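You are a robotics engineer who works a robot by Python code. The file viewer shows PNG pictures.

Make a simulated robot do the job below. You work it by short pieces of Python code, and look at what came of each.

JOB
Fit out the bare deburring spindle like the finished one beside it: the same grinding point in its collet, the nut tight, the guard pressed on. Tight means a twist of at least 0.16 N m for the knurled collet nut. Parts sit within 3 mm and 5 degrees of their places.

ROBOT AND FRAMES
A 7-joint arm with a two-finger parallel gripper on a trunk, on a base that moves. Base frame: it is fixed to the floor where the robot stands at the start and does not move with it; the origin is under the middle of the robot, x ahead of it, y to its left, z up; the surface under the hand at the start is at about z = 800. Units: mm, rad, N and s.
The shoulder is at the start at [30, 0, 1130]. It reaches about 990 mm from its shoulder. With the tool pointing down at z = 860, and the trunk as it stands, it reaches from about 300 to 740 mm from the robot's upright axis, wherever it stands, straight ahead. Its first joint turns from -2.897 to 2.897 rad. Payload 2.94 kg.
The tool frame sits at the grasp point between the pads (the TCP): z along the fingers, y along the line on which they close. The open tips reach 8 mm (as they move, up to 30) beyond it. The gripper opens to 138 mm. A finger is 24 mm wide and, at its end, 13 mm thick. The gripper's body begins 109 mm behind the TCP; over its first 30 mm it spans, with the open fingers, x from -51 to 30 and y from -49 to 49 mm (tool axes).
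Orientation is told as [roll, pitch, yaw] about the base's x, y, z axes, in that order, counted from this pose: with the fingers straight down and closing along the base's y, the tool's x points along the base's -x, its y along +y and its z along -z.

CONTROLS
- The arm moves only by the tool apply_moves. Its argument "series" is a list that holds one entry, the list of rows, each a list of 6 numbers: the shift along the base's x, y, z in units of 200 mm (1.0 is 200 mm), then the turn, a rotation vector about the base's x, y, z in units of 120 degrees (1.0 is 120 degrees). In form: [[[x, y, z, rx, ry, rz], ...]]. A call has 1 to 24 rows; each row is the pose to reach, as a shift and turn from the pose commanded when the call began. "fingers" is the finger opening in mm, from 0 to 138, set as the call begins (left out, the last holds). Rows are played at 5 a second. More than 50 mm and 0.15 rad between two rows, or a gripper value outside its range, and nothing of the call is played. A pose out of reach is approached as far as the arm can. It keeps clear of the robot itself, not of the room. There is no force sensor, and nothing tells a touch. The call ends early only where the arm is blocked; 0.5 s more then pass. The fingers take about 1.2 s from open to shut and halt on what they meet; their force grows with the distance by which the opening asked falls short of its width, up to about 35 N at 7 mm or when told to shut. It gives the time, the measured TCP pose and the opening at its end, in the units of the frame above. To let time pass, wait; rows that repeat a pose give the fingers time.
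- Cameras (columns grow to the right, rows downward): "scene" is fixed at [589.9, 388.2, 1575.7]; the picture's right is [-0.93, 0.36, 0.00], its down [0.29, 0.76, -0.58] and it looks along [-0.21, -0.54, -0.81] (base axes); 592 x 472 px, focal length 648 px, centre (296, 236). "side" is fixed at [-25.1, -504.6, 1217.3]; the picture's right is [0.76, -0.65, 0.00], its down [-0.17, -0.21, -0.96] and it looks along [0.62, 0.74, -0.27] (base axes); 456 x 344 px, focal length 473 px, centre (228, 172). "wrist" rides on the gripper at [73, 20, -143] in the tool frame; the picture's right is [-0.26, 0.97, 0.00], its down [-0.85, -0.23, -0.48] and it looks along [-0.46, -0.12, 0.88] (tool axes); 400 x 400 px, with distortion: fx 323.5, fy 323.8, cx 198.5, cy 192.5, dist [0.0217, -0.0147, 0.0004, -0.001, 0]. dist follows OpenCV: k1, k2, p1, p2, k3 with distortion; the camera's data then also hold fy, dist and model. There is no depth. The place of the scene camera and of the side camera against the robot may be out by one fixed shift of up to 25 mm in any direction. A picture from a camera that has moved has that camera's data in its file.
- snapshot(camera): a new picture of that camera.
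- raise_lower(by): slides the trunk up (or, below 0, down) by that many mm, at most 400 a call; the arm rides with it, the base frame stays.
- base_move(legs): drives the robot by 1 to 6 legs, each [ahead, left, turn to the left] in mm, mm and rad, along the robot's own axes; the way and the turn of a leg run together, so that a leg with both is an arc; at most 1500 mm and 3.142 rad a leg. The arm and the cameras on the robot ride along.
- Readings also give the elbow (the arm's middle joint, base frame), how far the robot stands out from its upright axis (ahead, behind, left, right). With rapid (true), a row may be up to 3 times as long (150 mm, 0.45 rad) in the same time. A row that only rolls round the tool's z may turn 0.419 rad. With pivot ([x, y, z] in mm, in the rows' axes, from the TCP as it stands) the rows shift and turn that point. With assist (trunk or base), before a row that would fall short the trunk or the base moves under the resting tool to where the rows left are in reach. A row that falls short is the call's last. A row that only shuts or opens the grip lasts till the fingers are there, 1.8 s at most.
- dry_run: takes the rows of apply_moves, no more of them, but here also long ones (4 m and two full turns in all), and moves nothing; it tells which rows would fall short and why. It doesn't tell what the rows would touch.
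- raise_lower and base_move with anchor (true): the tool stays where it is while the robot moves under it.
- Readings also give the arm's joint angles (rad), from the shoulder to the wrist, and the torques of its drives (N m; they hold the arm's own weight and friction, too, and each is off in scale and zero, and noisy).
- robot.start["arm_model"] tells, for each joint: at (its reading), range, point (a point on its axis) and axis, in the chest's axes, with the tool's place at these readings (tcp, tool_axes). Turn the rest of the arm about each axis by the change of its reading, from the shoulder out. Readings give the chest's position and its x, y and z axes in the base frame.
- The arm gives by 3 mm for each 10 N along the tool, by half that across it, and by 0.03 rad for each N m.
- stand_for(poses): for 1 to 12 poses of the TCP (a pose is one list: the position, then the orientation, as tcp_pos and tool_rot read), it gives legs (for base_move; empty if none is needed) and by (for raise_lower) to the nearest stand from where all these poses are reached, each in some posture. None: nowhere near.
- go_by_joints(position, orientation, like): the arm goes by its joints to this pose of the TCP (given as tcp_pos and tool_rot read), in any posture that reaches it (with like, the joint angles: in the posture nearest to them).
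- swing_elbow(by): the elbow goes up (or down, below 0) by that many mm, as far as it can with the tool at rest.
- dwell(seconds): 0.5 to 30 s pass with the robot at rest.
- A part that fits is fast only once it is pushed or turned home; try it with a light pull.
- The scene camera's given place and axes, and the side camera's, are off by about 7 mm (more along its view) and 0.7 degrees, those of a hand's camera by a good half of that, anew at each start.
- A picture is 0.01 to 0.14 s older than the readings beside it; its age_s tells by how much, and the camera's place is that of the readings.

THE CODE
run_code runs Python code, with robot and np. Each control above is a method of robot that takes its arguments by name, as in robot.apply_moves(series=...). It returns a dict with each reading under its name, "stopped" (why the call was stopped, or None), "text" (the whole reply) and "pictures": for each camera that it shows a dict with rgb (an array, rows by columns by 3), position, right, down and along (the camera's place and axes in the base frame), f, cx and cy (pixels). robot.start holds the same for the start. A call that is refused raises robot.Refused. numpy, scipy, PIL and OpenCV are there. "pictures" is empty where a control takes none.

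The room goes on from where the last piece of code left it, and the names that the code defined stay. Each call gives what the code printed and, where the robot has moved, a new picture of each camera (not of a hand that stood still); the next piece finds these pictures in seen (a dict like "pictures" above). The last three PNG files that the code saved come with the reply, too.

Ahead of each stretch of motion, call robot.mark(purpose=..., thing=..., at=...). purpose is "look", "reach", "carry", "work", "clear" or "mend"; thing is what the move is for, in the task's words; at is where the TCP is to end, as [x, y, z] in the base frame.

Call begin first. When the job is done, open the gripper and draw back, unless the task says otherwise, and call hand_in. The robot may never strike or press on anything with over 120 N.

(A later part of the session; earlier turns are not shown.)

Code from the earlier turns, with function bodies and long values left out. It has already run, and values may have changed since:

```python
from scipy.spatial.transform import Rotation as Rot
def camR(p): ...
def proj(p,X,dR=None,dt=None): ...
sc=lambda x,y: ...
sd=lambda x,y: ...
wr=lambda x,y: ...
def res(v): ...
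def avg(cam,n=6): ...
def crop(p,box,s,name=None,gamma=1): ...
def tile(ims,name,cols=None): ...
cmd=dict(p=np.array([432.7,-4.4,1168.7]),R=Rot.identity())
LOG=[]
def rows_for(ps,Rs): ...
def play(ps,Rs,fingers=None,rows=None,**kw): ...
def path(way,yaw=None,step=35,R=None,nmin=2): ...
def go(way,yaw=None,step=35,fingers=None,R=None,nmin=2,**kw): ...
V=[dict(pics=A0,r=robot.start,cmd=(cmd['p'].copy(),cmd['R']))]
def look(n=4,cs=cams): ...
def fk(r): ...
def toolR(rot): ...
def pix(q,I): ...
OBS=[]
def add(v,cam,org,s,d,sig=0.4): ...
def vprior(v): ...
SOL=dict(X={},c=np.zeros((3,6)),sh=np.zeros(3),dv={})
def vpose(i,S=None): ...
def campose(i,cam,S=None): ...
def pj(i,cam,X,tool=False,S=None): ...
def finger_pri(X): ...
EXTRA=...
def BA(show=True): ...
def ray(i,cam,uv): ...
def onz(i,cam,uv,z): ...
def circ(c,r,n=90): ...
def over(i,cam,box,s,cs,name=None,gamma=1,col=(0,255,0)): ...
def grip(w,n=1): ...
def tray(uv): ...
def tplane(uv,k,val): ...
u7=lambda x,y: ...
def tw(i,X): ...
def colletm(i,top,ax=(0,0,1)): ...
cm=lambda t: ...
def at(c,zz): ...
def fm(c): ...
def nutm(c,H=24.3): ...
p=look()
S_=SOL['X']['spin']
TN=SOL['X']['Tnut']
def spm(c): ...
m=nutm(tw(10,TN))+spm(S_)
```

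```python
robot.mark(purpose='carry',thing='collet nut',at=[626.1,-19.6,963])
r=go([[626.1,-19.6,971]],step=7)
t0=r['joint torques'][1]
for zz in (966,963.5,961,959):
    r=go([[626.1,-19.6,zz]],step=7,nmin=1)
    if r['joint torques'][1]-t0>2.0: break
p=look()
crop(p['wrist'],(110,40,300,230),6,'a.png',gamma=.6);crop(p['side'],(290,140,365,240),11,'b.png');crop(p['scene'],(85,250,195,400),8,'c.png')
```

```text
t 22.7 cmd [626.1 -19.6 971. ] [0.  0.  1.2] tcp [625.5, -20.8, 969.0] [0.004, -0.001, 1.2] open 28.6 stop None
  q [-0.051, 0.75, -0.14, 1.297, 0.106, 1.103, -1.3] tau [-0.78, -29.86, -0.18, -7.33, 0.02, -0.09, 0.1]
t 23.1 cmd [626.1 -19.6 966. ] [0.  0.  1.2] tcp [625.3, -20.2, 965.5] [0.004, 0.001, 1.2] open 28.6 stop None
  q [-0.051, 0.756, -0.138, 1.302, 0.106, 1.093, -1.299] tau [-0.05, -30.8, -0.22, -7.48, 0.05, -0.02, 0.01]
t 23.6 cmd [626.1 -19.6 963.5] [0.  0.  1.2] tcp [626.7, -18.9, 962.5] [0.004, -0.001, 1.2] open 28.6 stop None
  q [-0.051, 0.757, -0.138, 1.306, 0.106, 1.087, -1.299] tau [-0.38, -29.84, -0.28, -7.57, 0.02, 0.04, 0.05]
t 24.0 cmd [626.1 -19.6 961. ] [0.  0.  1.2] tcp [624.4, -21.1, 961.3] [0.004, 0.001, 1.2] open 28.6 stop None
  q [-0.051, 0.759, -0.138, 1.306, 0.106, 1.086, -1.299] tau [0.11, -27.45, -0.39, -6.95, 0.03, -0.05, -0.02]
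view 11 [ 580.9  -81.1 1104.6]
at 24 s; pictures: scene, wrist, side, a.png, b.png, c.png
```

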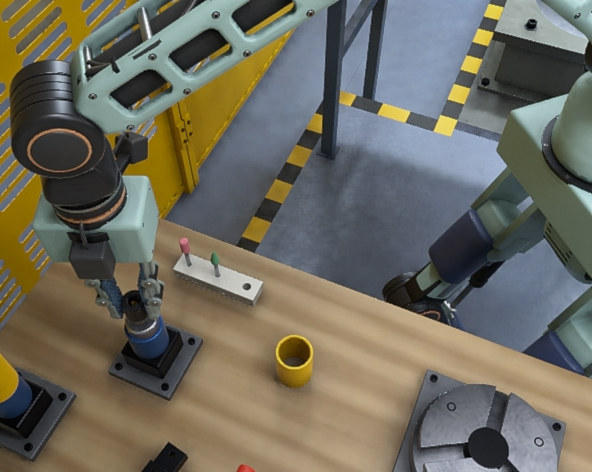

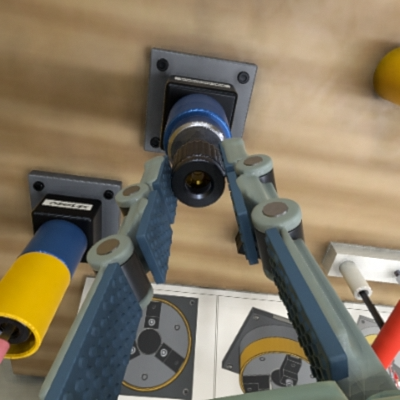

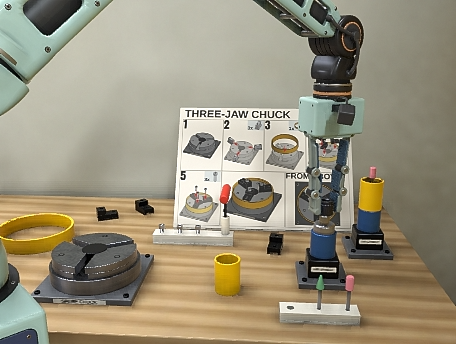

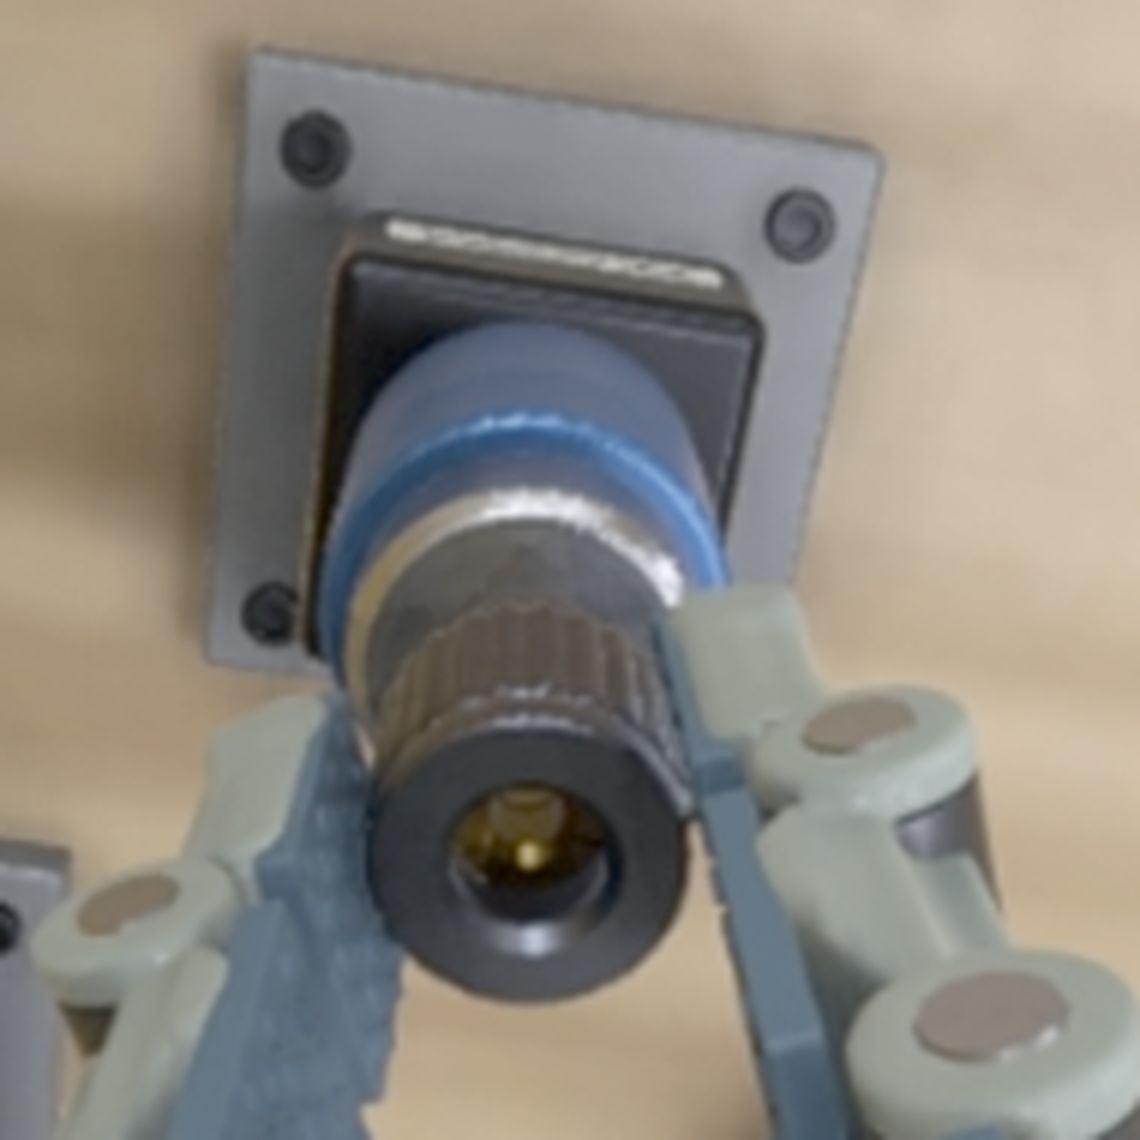

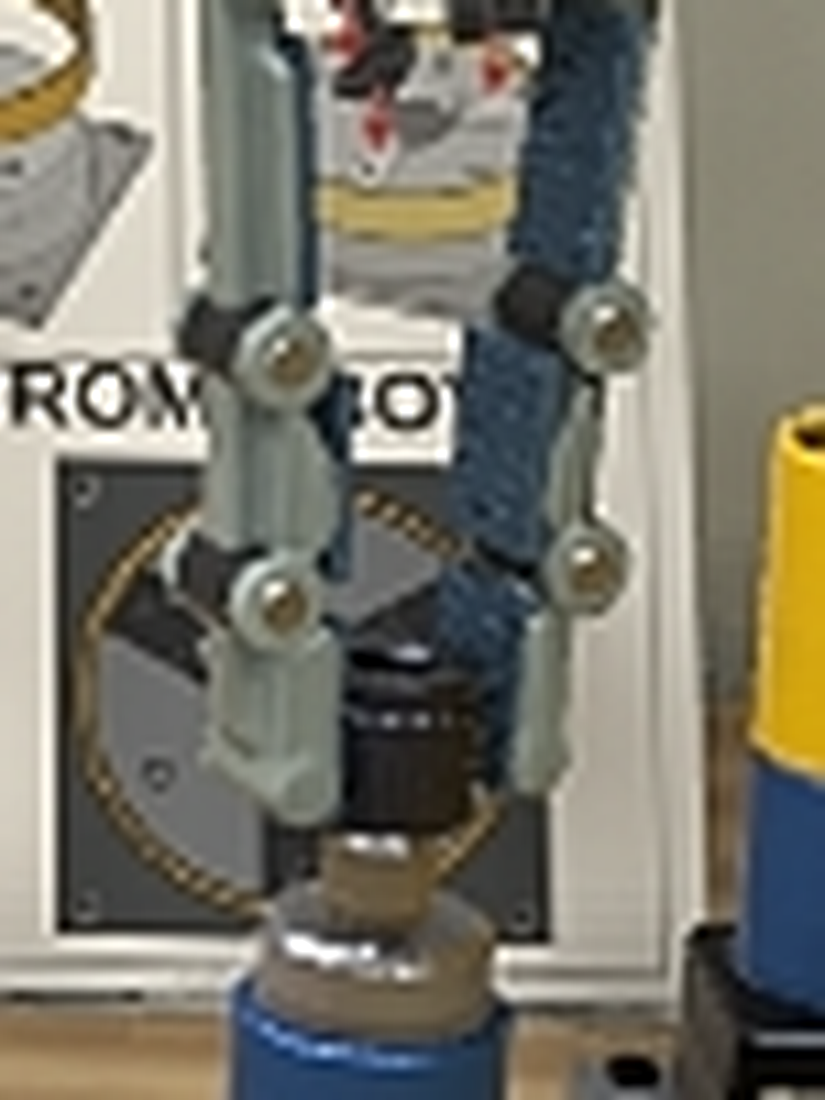

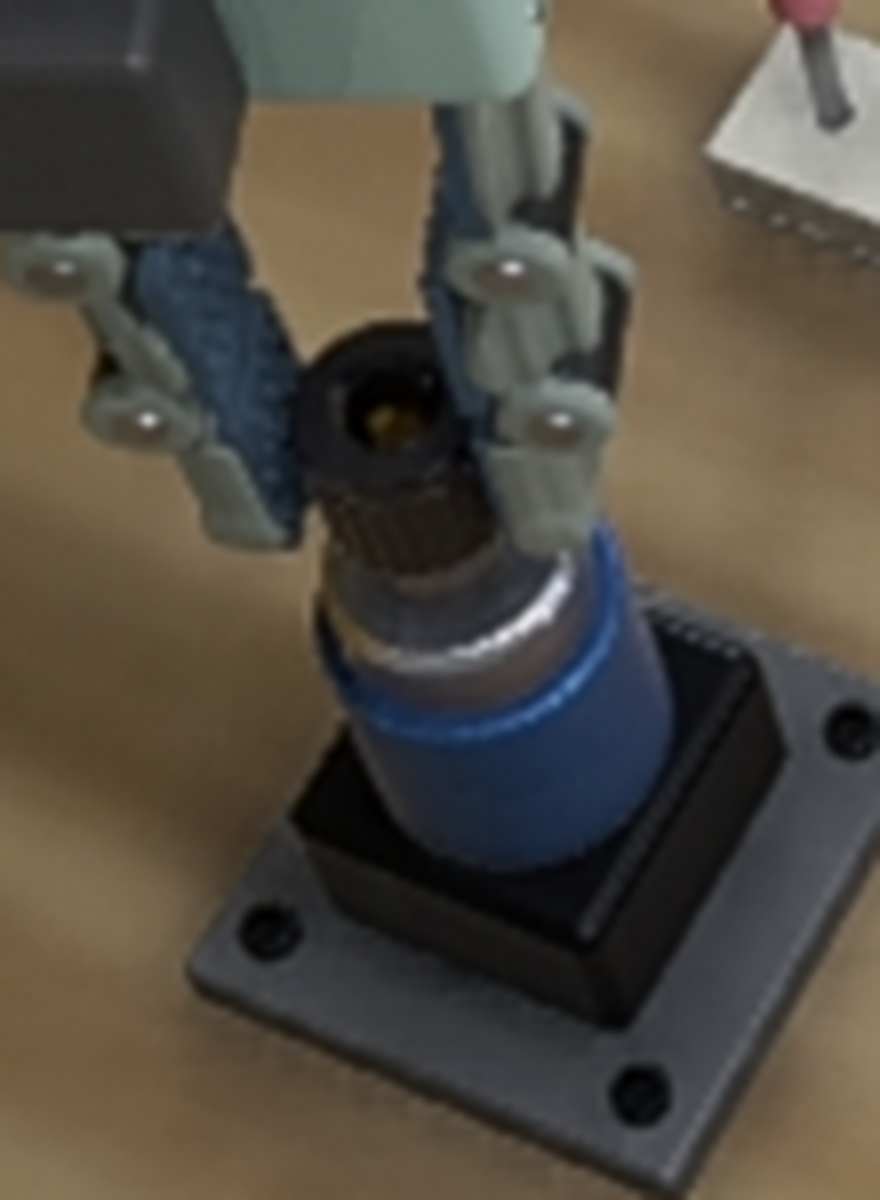

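```python
V[-1]['contact']=True
add(11,'wrist',(110,40),6,dict(b3=(315,149),b1=(800,226),b4=(272,613)),.35)
add(11,'side',(290,140),11,dict(T28_p2=(286,358),T28_p1=(279,604),T28_m2=(610,328),T28_m1=(587,570)),.4)
YAW=1.2
def turn(d,dz=0,per=0.3,fingers=None,pre=0,xy=None):
    global YAW
    n=int(np.ceil(abs(d)/per)); ps=[];Rs=[];rows=[]
    tgt=cmd['p'].copy(); tgt[2]+=dz
    if xy is not None: tgt[:2]=xy
    for u in [0]*pre+list(np.arange(1,n+1)/n):
        ps.append(cmd['p']+(tgt-cmd['p'])*u); Rs.append(Rot.from_euler('z',d*u)*cmd['R'])
        rows.append(list((tgt-cmd['p'])*u/200)+[0,0,d*u/np.radians(120)])
    r=play(ps,Rs,fingers,rows=rows); YAW+=d
    print('  fk',fk(r)[0].round(2),[l for l in r['text'].split('\n') if 'allow' in l]); return r
robot.mark(purpose='work',thing='collet nut',at=[626.1,-19.6,960.3])
print(fk(LOG[-1])[0])
try: r=turn(-2.1,-0.7)
except robot.Refused as e:
    print(e); r=turn(-2.1,-0.7,per=.145)
p=look(); V[-1]['contact']=True
crop(p['wrist'],(110,40,300,230),6,'a.png',gamma=.6);crop(p['side'],(290,140,365,240),11,'b.png')
```

```text
[625.78213833 -20.09079705 962.82828386]
t 26.0 cmd [626.1 -19.6 960.3] [ 0.   0.  -0.9] tcp [624.3, -21.5, 961.0] [0.003, -0.003, -0.903] open 28.6 stop None
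  q [-0.311, 0.826, -0.585, 1.314, 0.466, 1.131, 0.583] tau [-0.36, -26.5, -2.99, -5.83, 0.01, -0.02, 0.09]
  fk [626.59 -20.29 962.27] ["joints allow a turn about the tool's z of: [2.618, -4.363]"]
view 12 [ 596.3   49.1 1104. ]
at 26 s; pictures: scene, wrist, side, a.png, b.png
```

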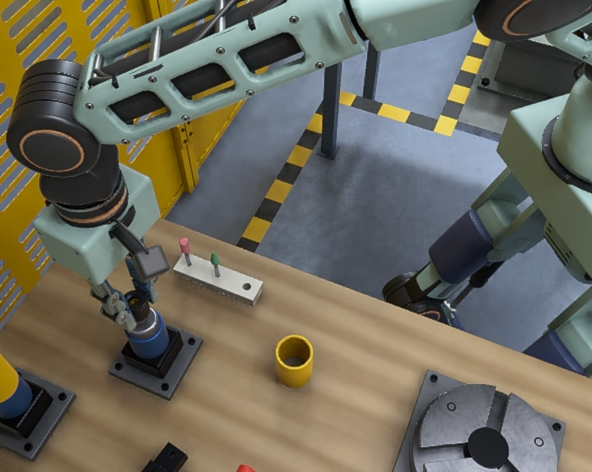

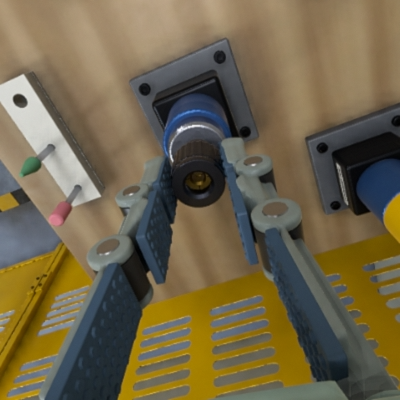

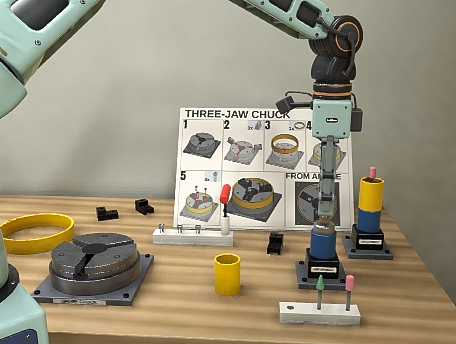

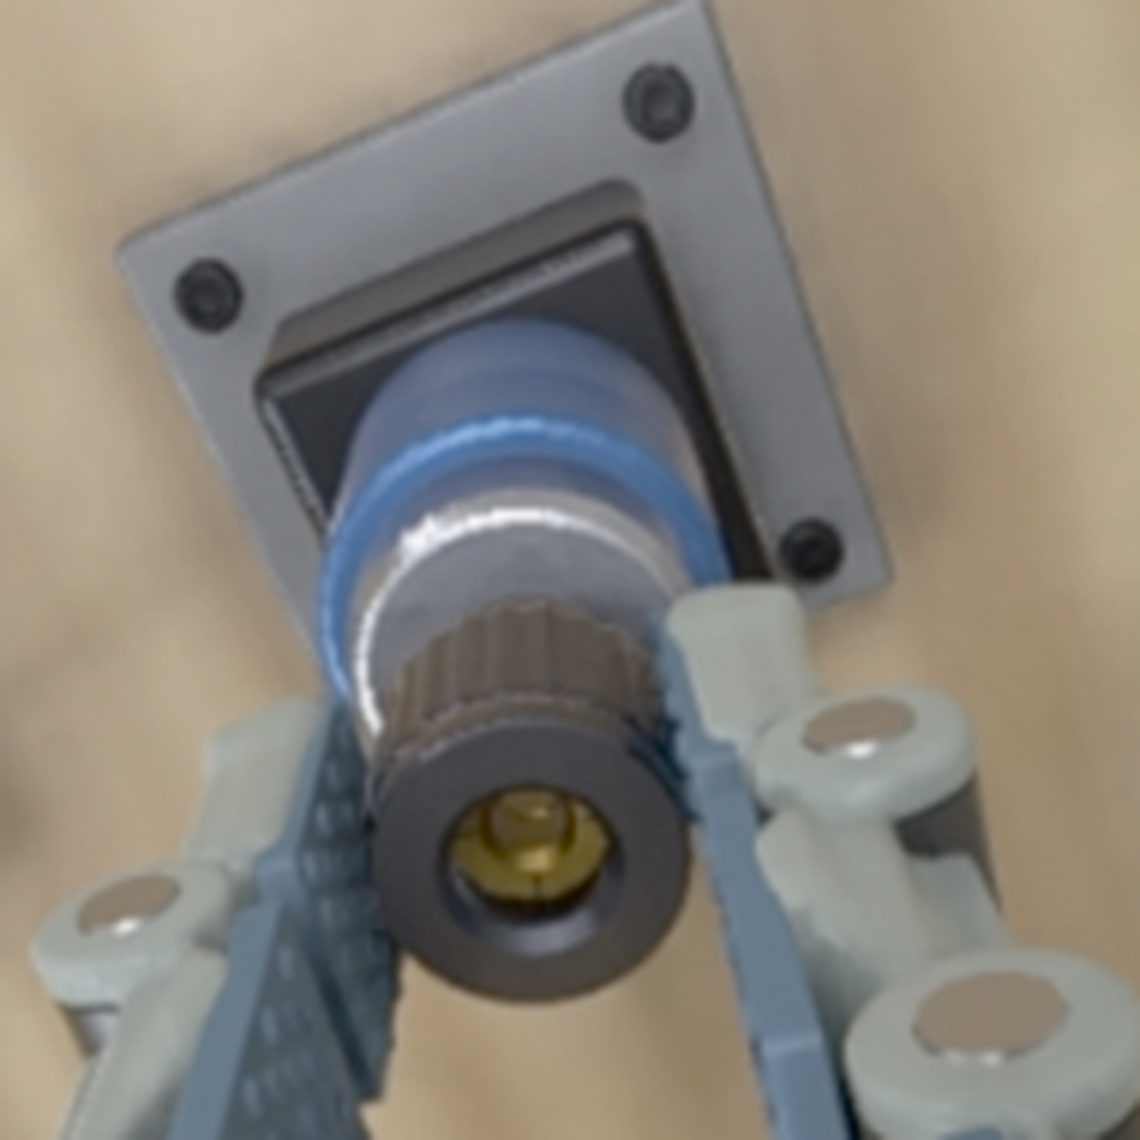

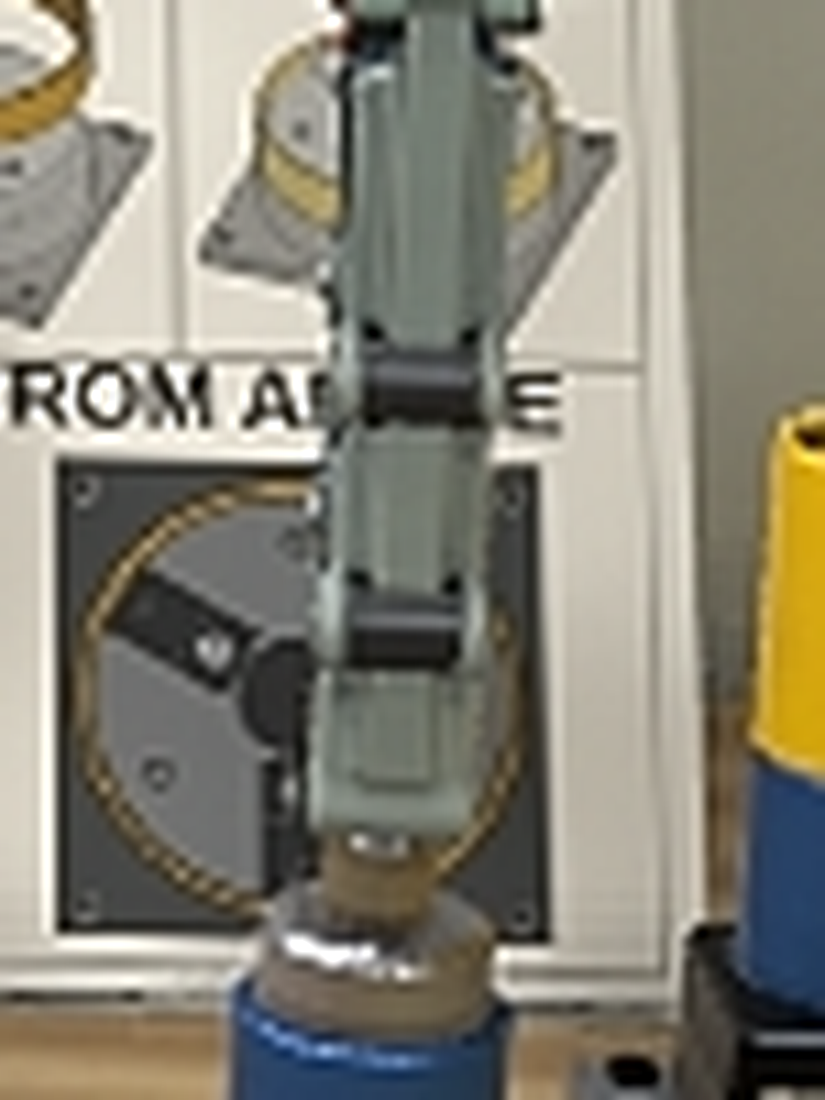

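```python
add(12,'wrist',(110,40),6,dict(b1=(209,295),b2=(658,102),b4=(811,550)),.35)
r=turn(-2.2,-0.5)
p=look(); V[-1]['contact']=True
crop(p['wrist'],(110,40,300,230),6,'a.png',gamma=.6);crop(p['side'],(290,140,365,240),11,'b.png')
crop(V[12]['pics']['wrist'],(0,60,130,240),7,'c.png',gamma=.8)
```

```text
t 28.3 cmd [626.1 -19.6 959.8] [ 0.   0.  -3.1] tcp [624.7, -19.7, 960.7] [-0.001, -0.004, -3.101] open 28.6 stop None
  q [-0.506, 0.995, -1.009, 1.302, 0.833, 1.285, 2.588] tau [0.16, -26.58, -5.31, -5.61, 0.28, -1.04, 0.11]
  fk [626.26 -19.9  961.34] ["joints allow a turn about the tool's z of: [0.524, -6.283]"]
view 13 [ 700.2  -37.8 1103.8]
at 28 s; pictures: scene, wrist, side, a.png, b.png, c.png
```

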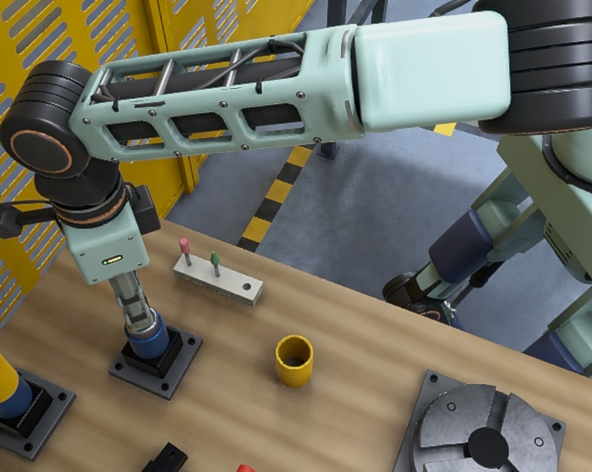

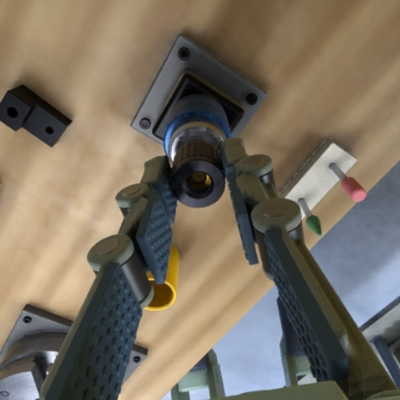

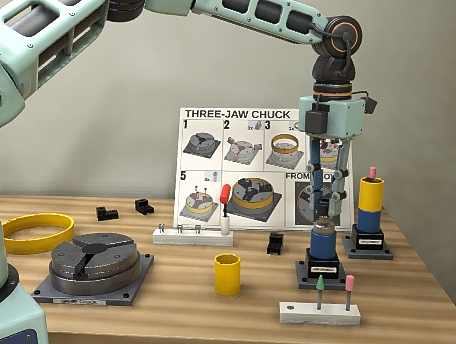

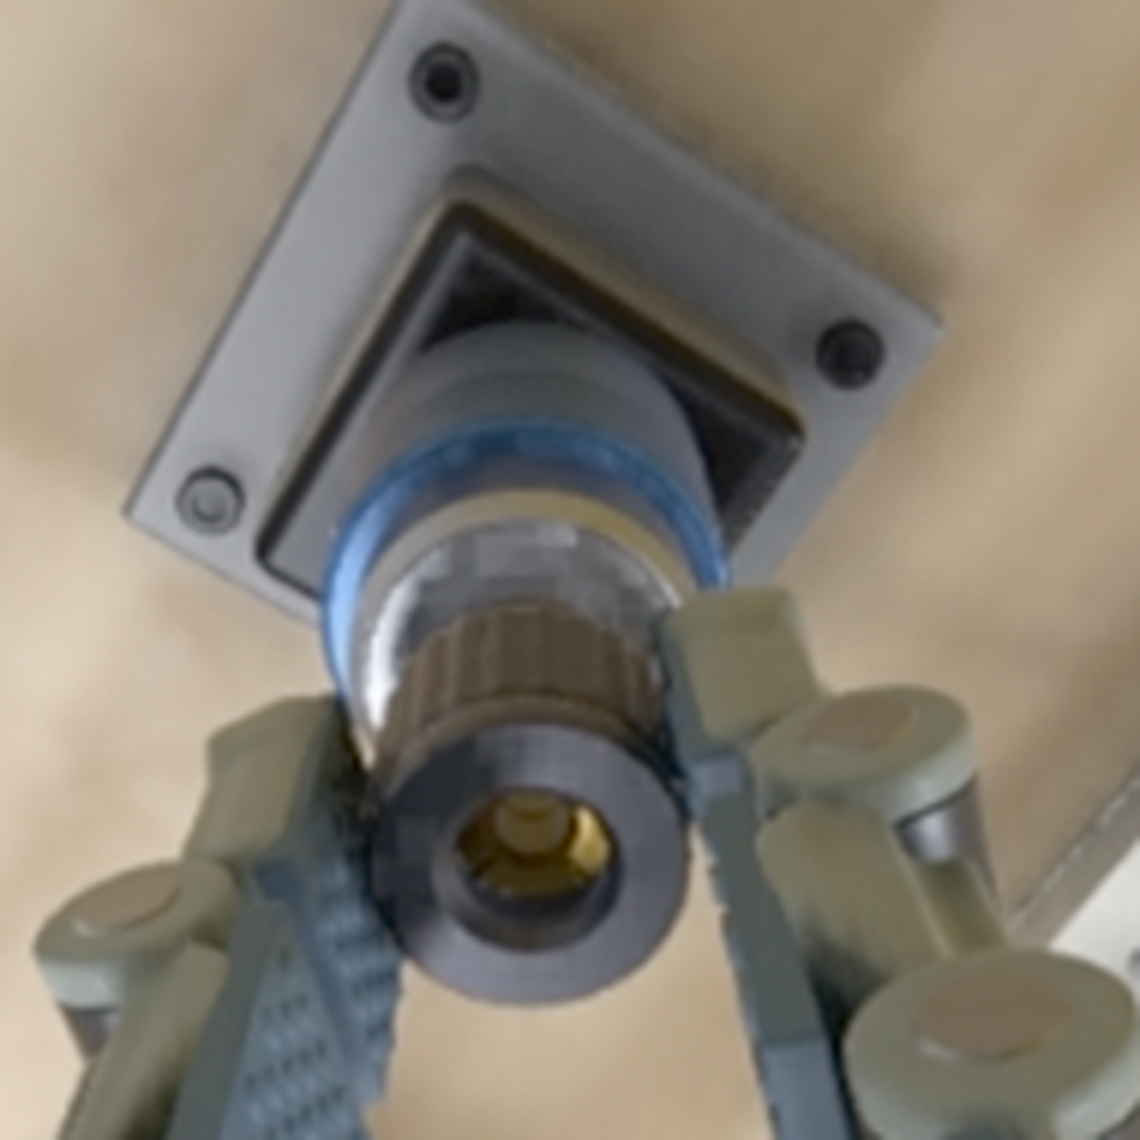

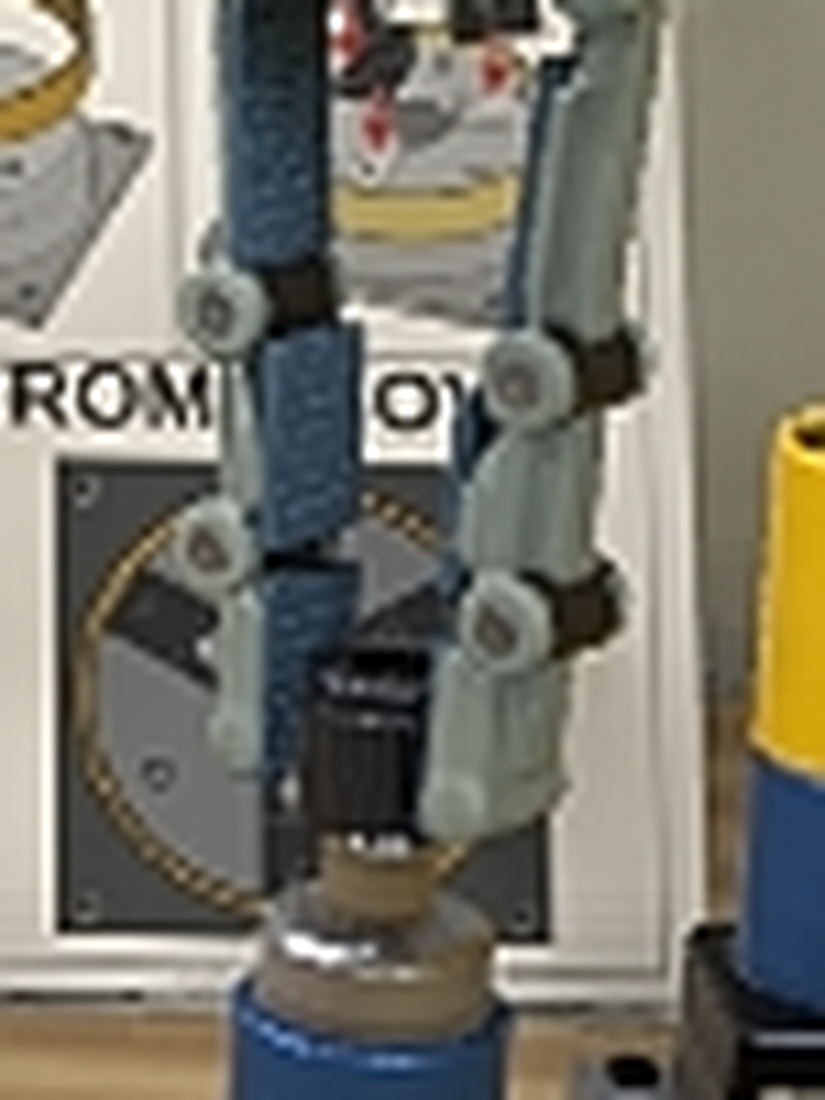

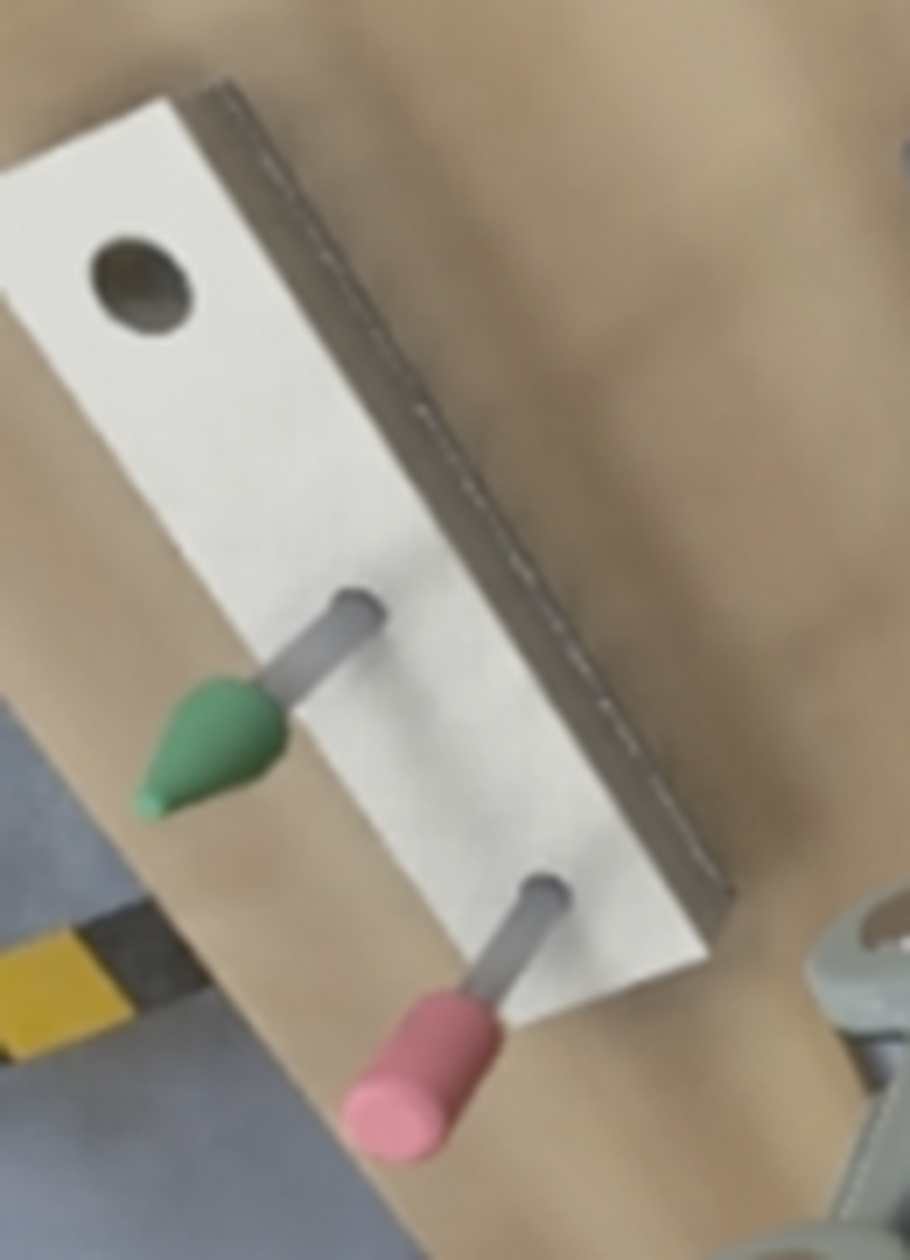

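```python
add(13,'wrist',(110,40),6,dict(b4=(443,82),b3=(850,354),b2=(211,499)),.35)
add(12,'wrist',(0,60),7,dict(pink=(394,1121),pinkb=(545,897),greenb=(358,611),green=(150,804),r2=(165,97),r3=(708,956)),.4)
add(13,'side',(290,140),11,dict(T28_m2f=(213,312),T28_m1f=(206,546),T28_p2f=(516,383),T28_p1f=(492,629)),.4)
EXTRA.append(lambda X:[(X['T28_'+s+'f'][k]-X['T28_'+s][k]*(-1 if k==0 else 1))/.05 for s in('m1','m2','p1','p2') for k in range(3)])
OBS[:]=[o if not(o[0]==13 and o[1]=='side') else (o[0],o[1],o[2],o[3],o[4]) for o in OBS]
BA(['spin','pink','pinkb','Tnut','T28_m1'])
for i in(11,12,13): print(i,tw(i,SOL['X']['Tnut']).round(2))
crop(p['wrist'],(280,120,390,250),9,'a.png')
tile([crop(V[i]['pics']['wrist'],(165,110,235,210),8,gamma=.6) for i in(11,12,13)],'b.png')
```

```text
spin [625.72 -20.28 935.57] [0.24 0.21 1.04]
pink [ 548.34 -133.24  875.62] [0.38 0.52 1.  ]
pinkb [ 548.16 -134.17  817.88] [0.4  0.52 1.06]
T28_m1 [ 13.19 -28.07  -8.23] [0.2  0.15 0.8 ]
Tnut [ 0.15 -0.12  7.89] [0.36 0.2  0.97]
[[-0.0073  0.0008 -0.0011 -1.159  -3.5827  0.2934]
 [ 0.0022  0.0114  0.0018  0.5376  2.1752  1.1875]
 [-0.0059  0.0048 -0.0008  0.3628 -0.8469  5.1598]] [-3.6 -7.5  9.1] rms 0.47973215602648756
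10 [625.93 -19.92 985.63] cmd [626.2 -19.4 986. ] [-0.0001 -0.     -0.0001  0.0118 -0.2035 -0.4226]
11 [625.74 -19.81 962.15] cmd [626.1 -19.6 961. ] [-0.     -0.0007  0.0002  0.5909  0.8032  0.219 ]
12 [626.03 -20.76 961.57] cmd [626.1 -19.6 960.3] [ 0.0001 -0.0001  0.0005  0.2605 -0.1133  0.0273]
13 [625.58 -20.37 961.06] cmd [626.1 -19.6 959.8] [-0.0004 -0.0001 -0.0001 -0.13   -0.2207 -0.0782]
out (1, 'wrist', 'green') [ 0.4 -0.9]
11 [625.79 -20.01 954.26]
12 [625.88 -20.72 953.68]
13 [625.69 -20.23 953.18]
at 28 s; pictures: a.png, b.png
```

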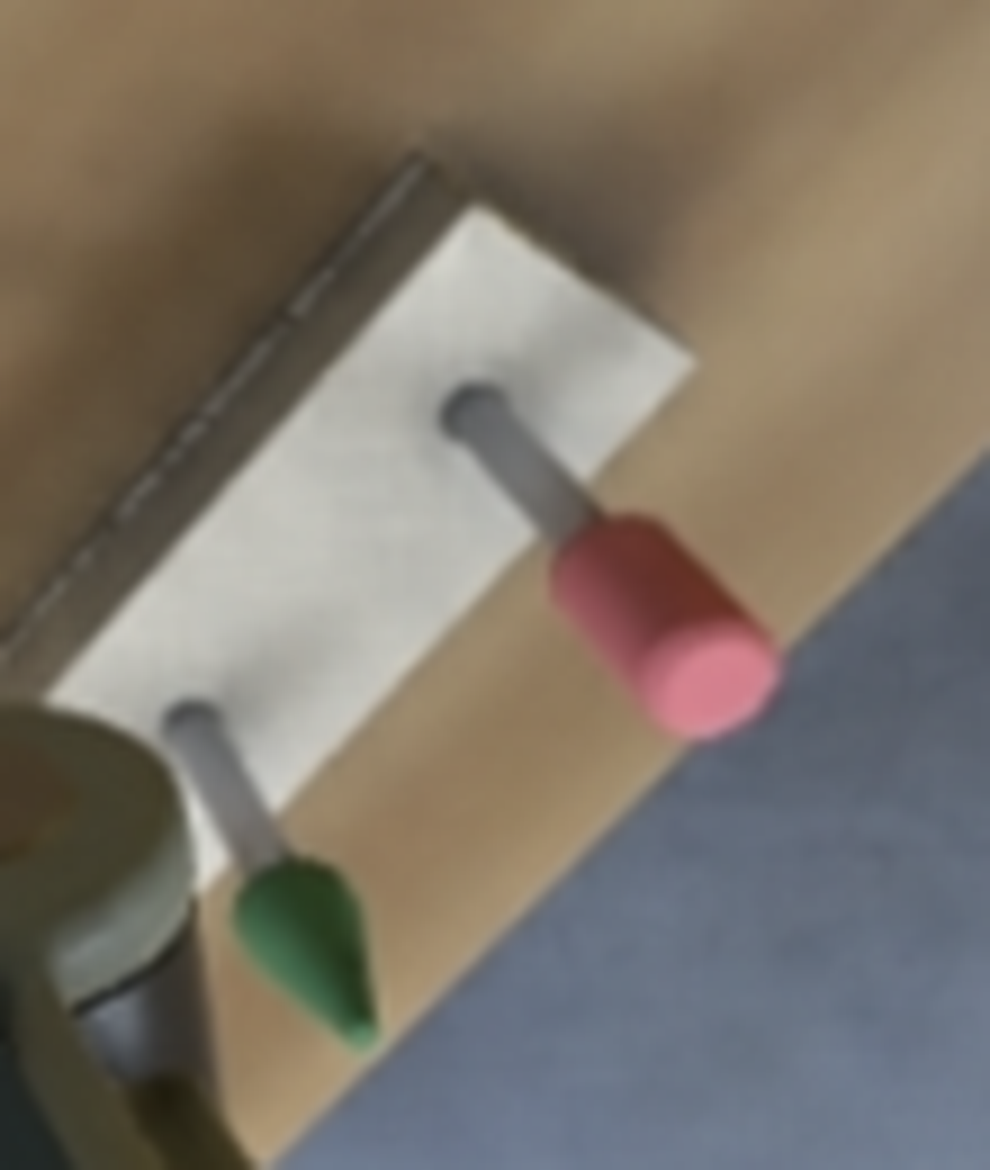

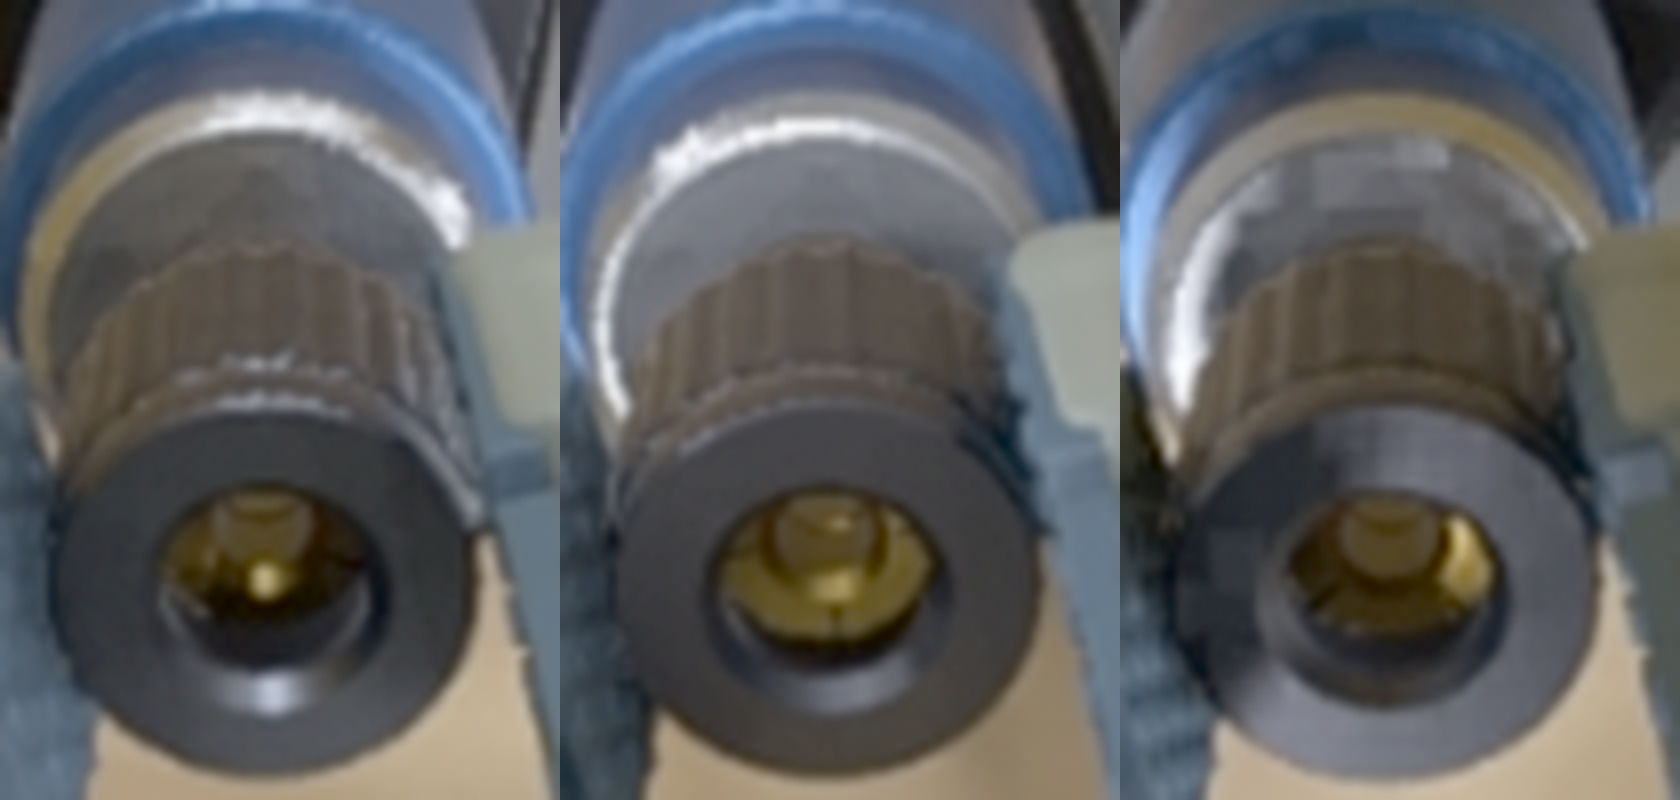

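```python
add(13,'wrist',(280,120),9,dict(pink=(712,680),pinkb=(472,414),greenb=(192,722),green=(364,1037),r3=(477,203),r4=(697,360)),.4)
BA(['pink','pinkb'])
def goturn(way,d,n=None,fingers=None,pre=0,step=25,per=0.3,lead=0.0):
    global YAW
    from scipy.interpolate import PchipInterpolator
    W=np.array([cmd['p']]+[np.array(w,float) for w in way])
    dd=np.r_[0,np.cumsum(np.maximum(np.linalg.norm(np.diff(W,axis=0),axis=1),1e-6))]
    n=n or int(np.ceil(max(dd[-1]/step,abs(d)/per)*1.15))
    t=np.arange(1,n+1)/n; u=np.r_[[0]*pre,0.6*t+0.4*(3*t**2-2*t**3)]
    f=PchipInterpolator(dd,W); w=np.clip((u-lead)/(1-lead),0,1)
    ps=[f(x*dd[-1]) for x in u]; Rs=[Rot.from_euler('z',d*x)*cmd['R'] for x in w]
    rows=[list((q-cmd['p'])/200)+[0,0,d*x/np.radians(120)] for q,x in zip(ps,w)]
    r=play(ps,Rs,fingers,rows=rows); YAW+=d
    print('  fk',fk(r)[0].round(2),[l for l in r['text'].split('\n') if 'allow' in l]); return r
robot.mark(purpose='reach',thing='grinding point',at=[548.7,-132.8,916])
try:
    r=goturn([[626.1,-19.6,978],[622,-26,998],[585,-82,990],[553,-127,950],[548.7,-132.8,917]],2.356-YAW,n=19,fingers=42,pre=2)
    p=look()
    crop(p['wrist'],(0,0,400,400),3,'a.png',gamma=.8);crop(p['side'],(295,195,400,330),8,'b.png');crop(p['scene'],(105,170,255,350),7,'c.png')
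except robot.Refused as e: print(e)
```

```text
pink [ 548.31 -133.46  875.58] [0.36 0.41 0.93]
pinkb [ 548.06 -133.84  818.21] [0.37 0.42 1.03]
[[-0.0071  0.0009 -0.0012 -1.1574 -3.5859  0.2848]
 [ 0.0021  0.0113  0.002   0.5542  2.1892  1.1995]
 [-0.0057  0.0048 -0.0008  0.3107 -0.8489  5.1715]] [-3.5 -7.5  9.1] rms 0.4810197114043031
10 [625.93 -19.91 985.61] cmd [626.2 -19.4 986. ] [-0.0001 -0.     -0.0001  0.0155 -0.1977 -0.4412]
11 [625.74 -19.81 962.14] cmd [626.1 -19.6 961. ] [ 0.     -0.0007  0.0002  0.5909  0.8066  0.204 ]
12 [626.04 -20.77 961.63] cmd [626.1 -19.6 960.3] [ 0.0001 -0.0001  0.0005  0.2688 -0.1224  0.0871]
13 [625.59 -20.32 961.  ] cmd [626.1 -19.6 959.8] [-0.0004 -0.0002 -0.0002 -0.1219 -0.1712 -0.1397]
out (1, 'wrist', 'green') [ 0.3 -0.9]
row 3 steps farther than a row can; nothing moved
at 28 s; pictures: scene, wrist, side
```

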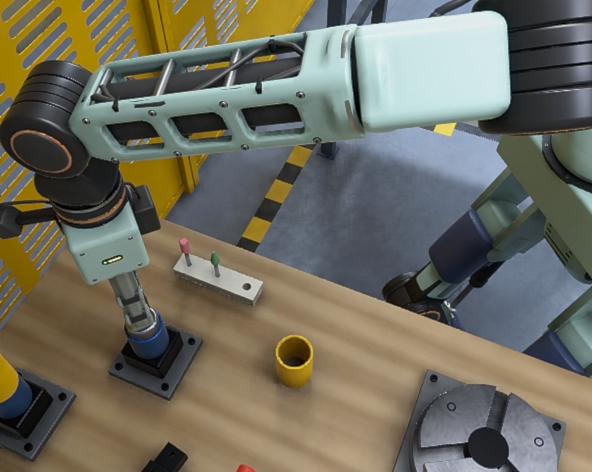

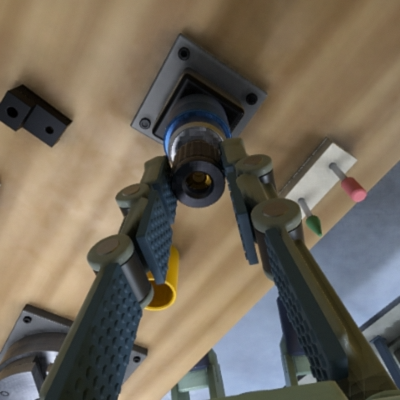

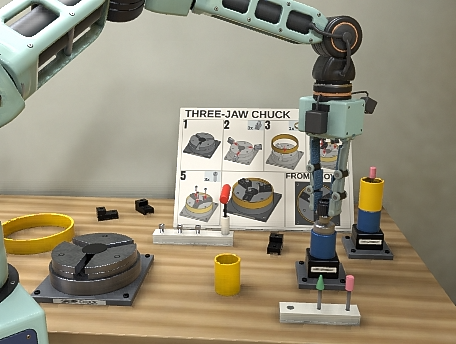

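```python
def goturn(way,d,n=None,fingers=None,pre=0,step=25,n0=0,n1=0):
    global YAW
    from scipy.interpolate import PchipInterpolator
    W=np.array([cmd['p']]+[np.array(w,float) for w in way])
    dd=np.r_[0,np.cumsum(np.maximum(np.linalg.norm(np.diff(W,axis=0),axis=1),1e-6))]
    n=n or int(np.ceil(max(dd[-1]/step*1.15,abs(d)/.145+1+n0+n1)))
    t=np.arange(1,n+1)/n; u=np.r_[[0]*pre,0.5*t+0.5*(3*t**2-2*t**3)]
    inc=np.ones(n-n0-n1); inc[0]=inc[-1]=.5
    w=np.r_[[0]*(pre+n0),np.cumsum(inc)/inc.sum(),[1]*n1]
    f=PchipInterpolator(dd,W)
    ps=[f(x*dd[-1]) for x in u]; Rs=[Rot.from_euler('z',d*x)*cmd['R'] for x in w]
    rows=[list((q-cmd['p'])/200)+[0,0,d*x/np.radians(120)] for q,x in zip(ps,w)]
    r=play(ps,Rs,fingers,rows=rows); YAW+=d
    print('  fk',fk(r)[0].round(2),[l for l in r['text'].split('\n') if 'allow' in l]); return r
robot.mark(purpose='reach',thing='grinding point',at=[548.7,-133,916])
r=goturn([[626.1,-19.6,978],[622,-26,998],[585,-82,990],[553,-127,950],[548.7,-133,917]],-0.3-YAW,fingers=42,pre=2)
p=look()
crop(p['wrist'],(0,0,400,400),3,'a.png',gamma=.8);crop(p['side'],(295,195,400,330),8,'b.png');crop(p['scene'],(105,170,255,350),7,'c.png')
```

```text
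t 33.5 cmd [ 548.7 -133.   917. ] [ 0.   0.  -0.3] tcp [548.7, -133.2, 915.1] [0.002, 0.001, -0.3] open 42.1 stop None
  q [-0.065, 0.712, -0.447, 1.62, 0.37, 0.897, -0.222] tau [-0.09, -26.12, -1.89, -6.0, 0.01, -0.05, 0.03]
  fk [ 548.88 -133.27  916.97] ["joints allow a turn about the tool's z of: [3.665, -3.84]"]
view 14 [ 486.   -93.1 1060.2]
at 33 s; pictures: scene, wrist, side, a.png, b.png, c.png
```

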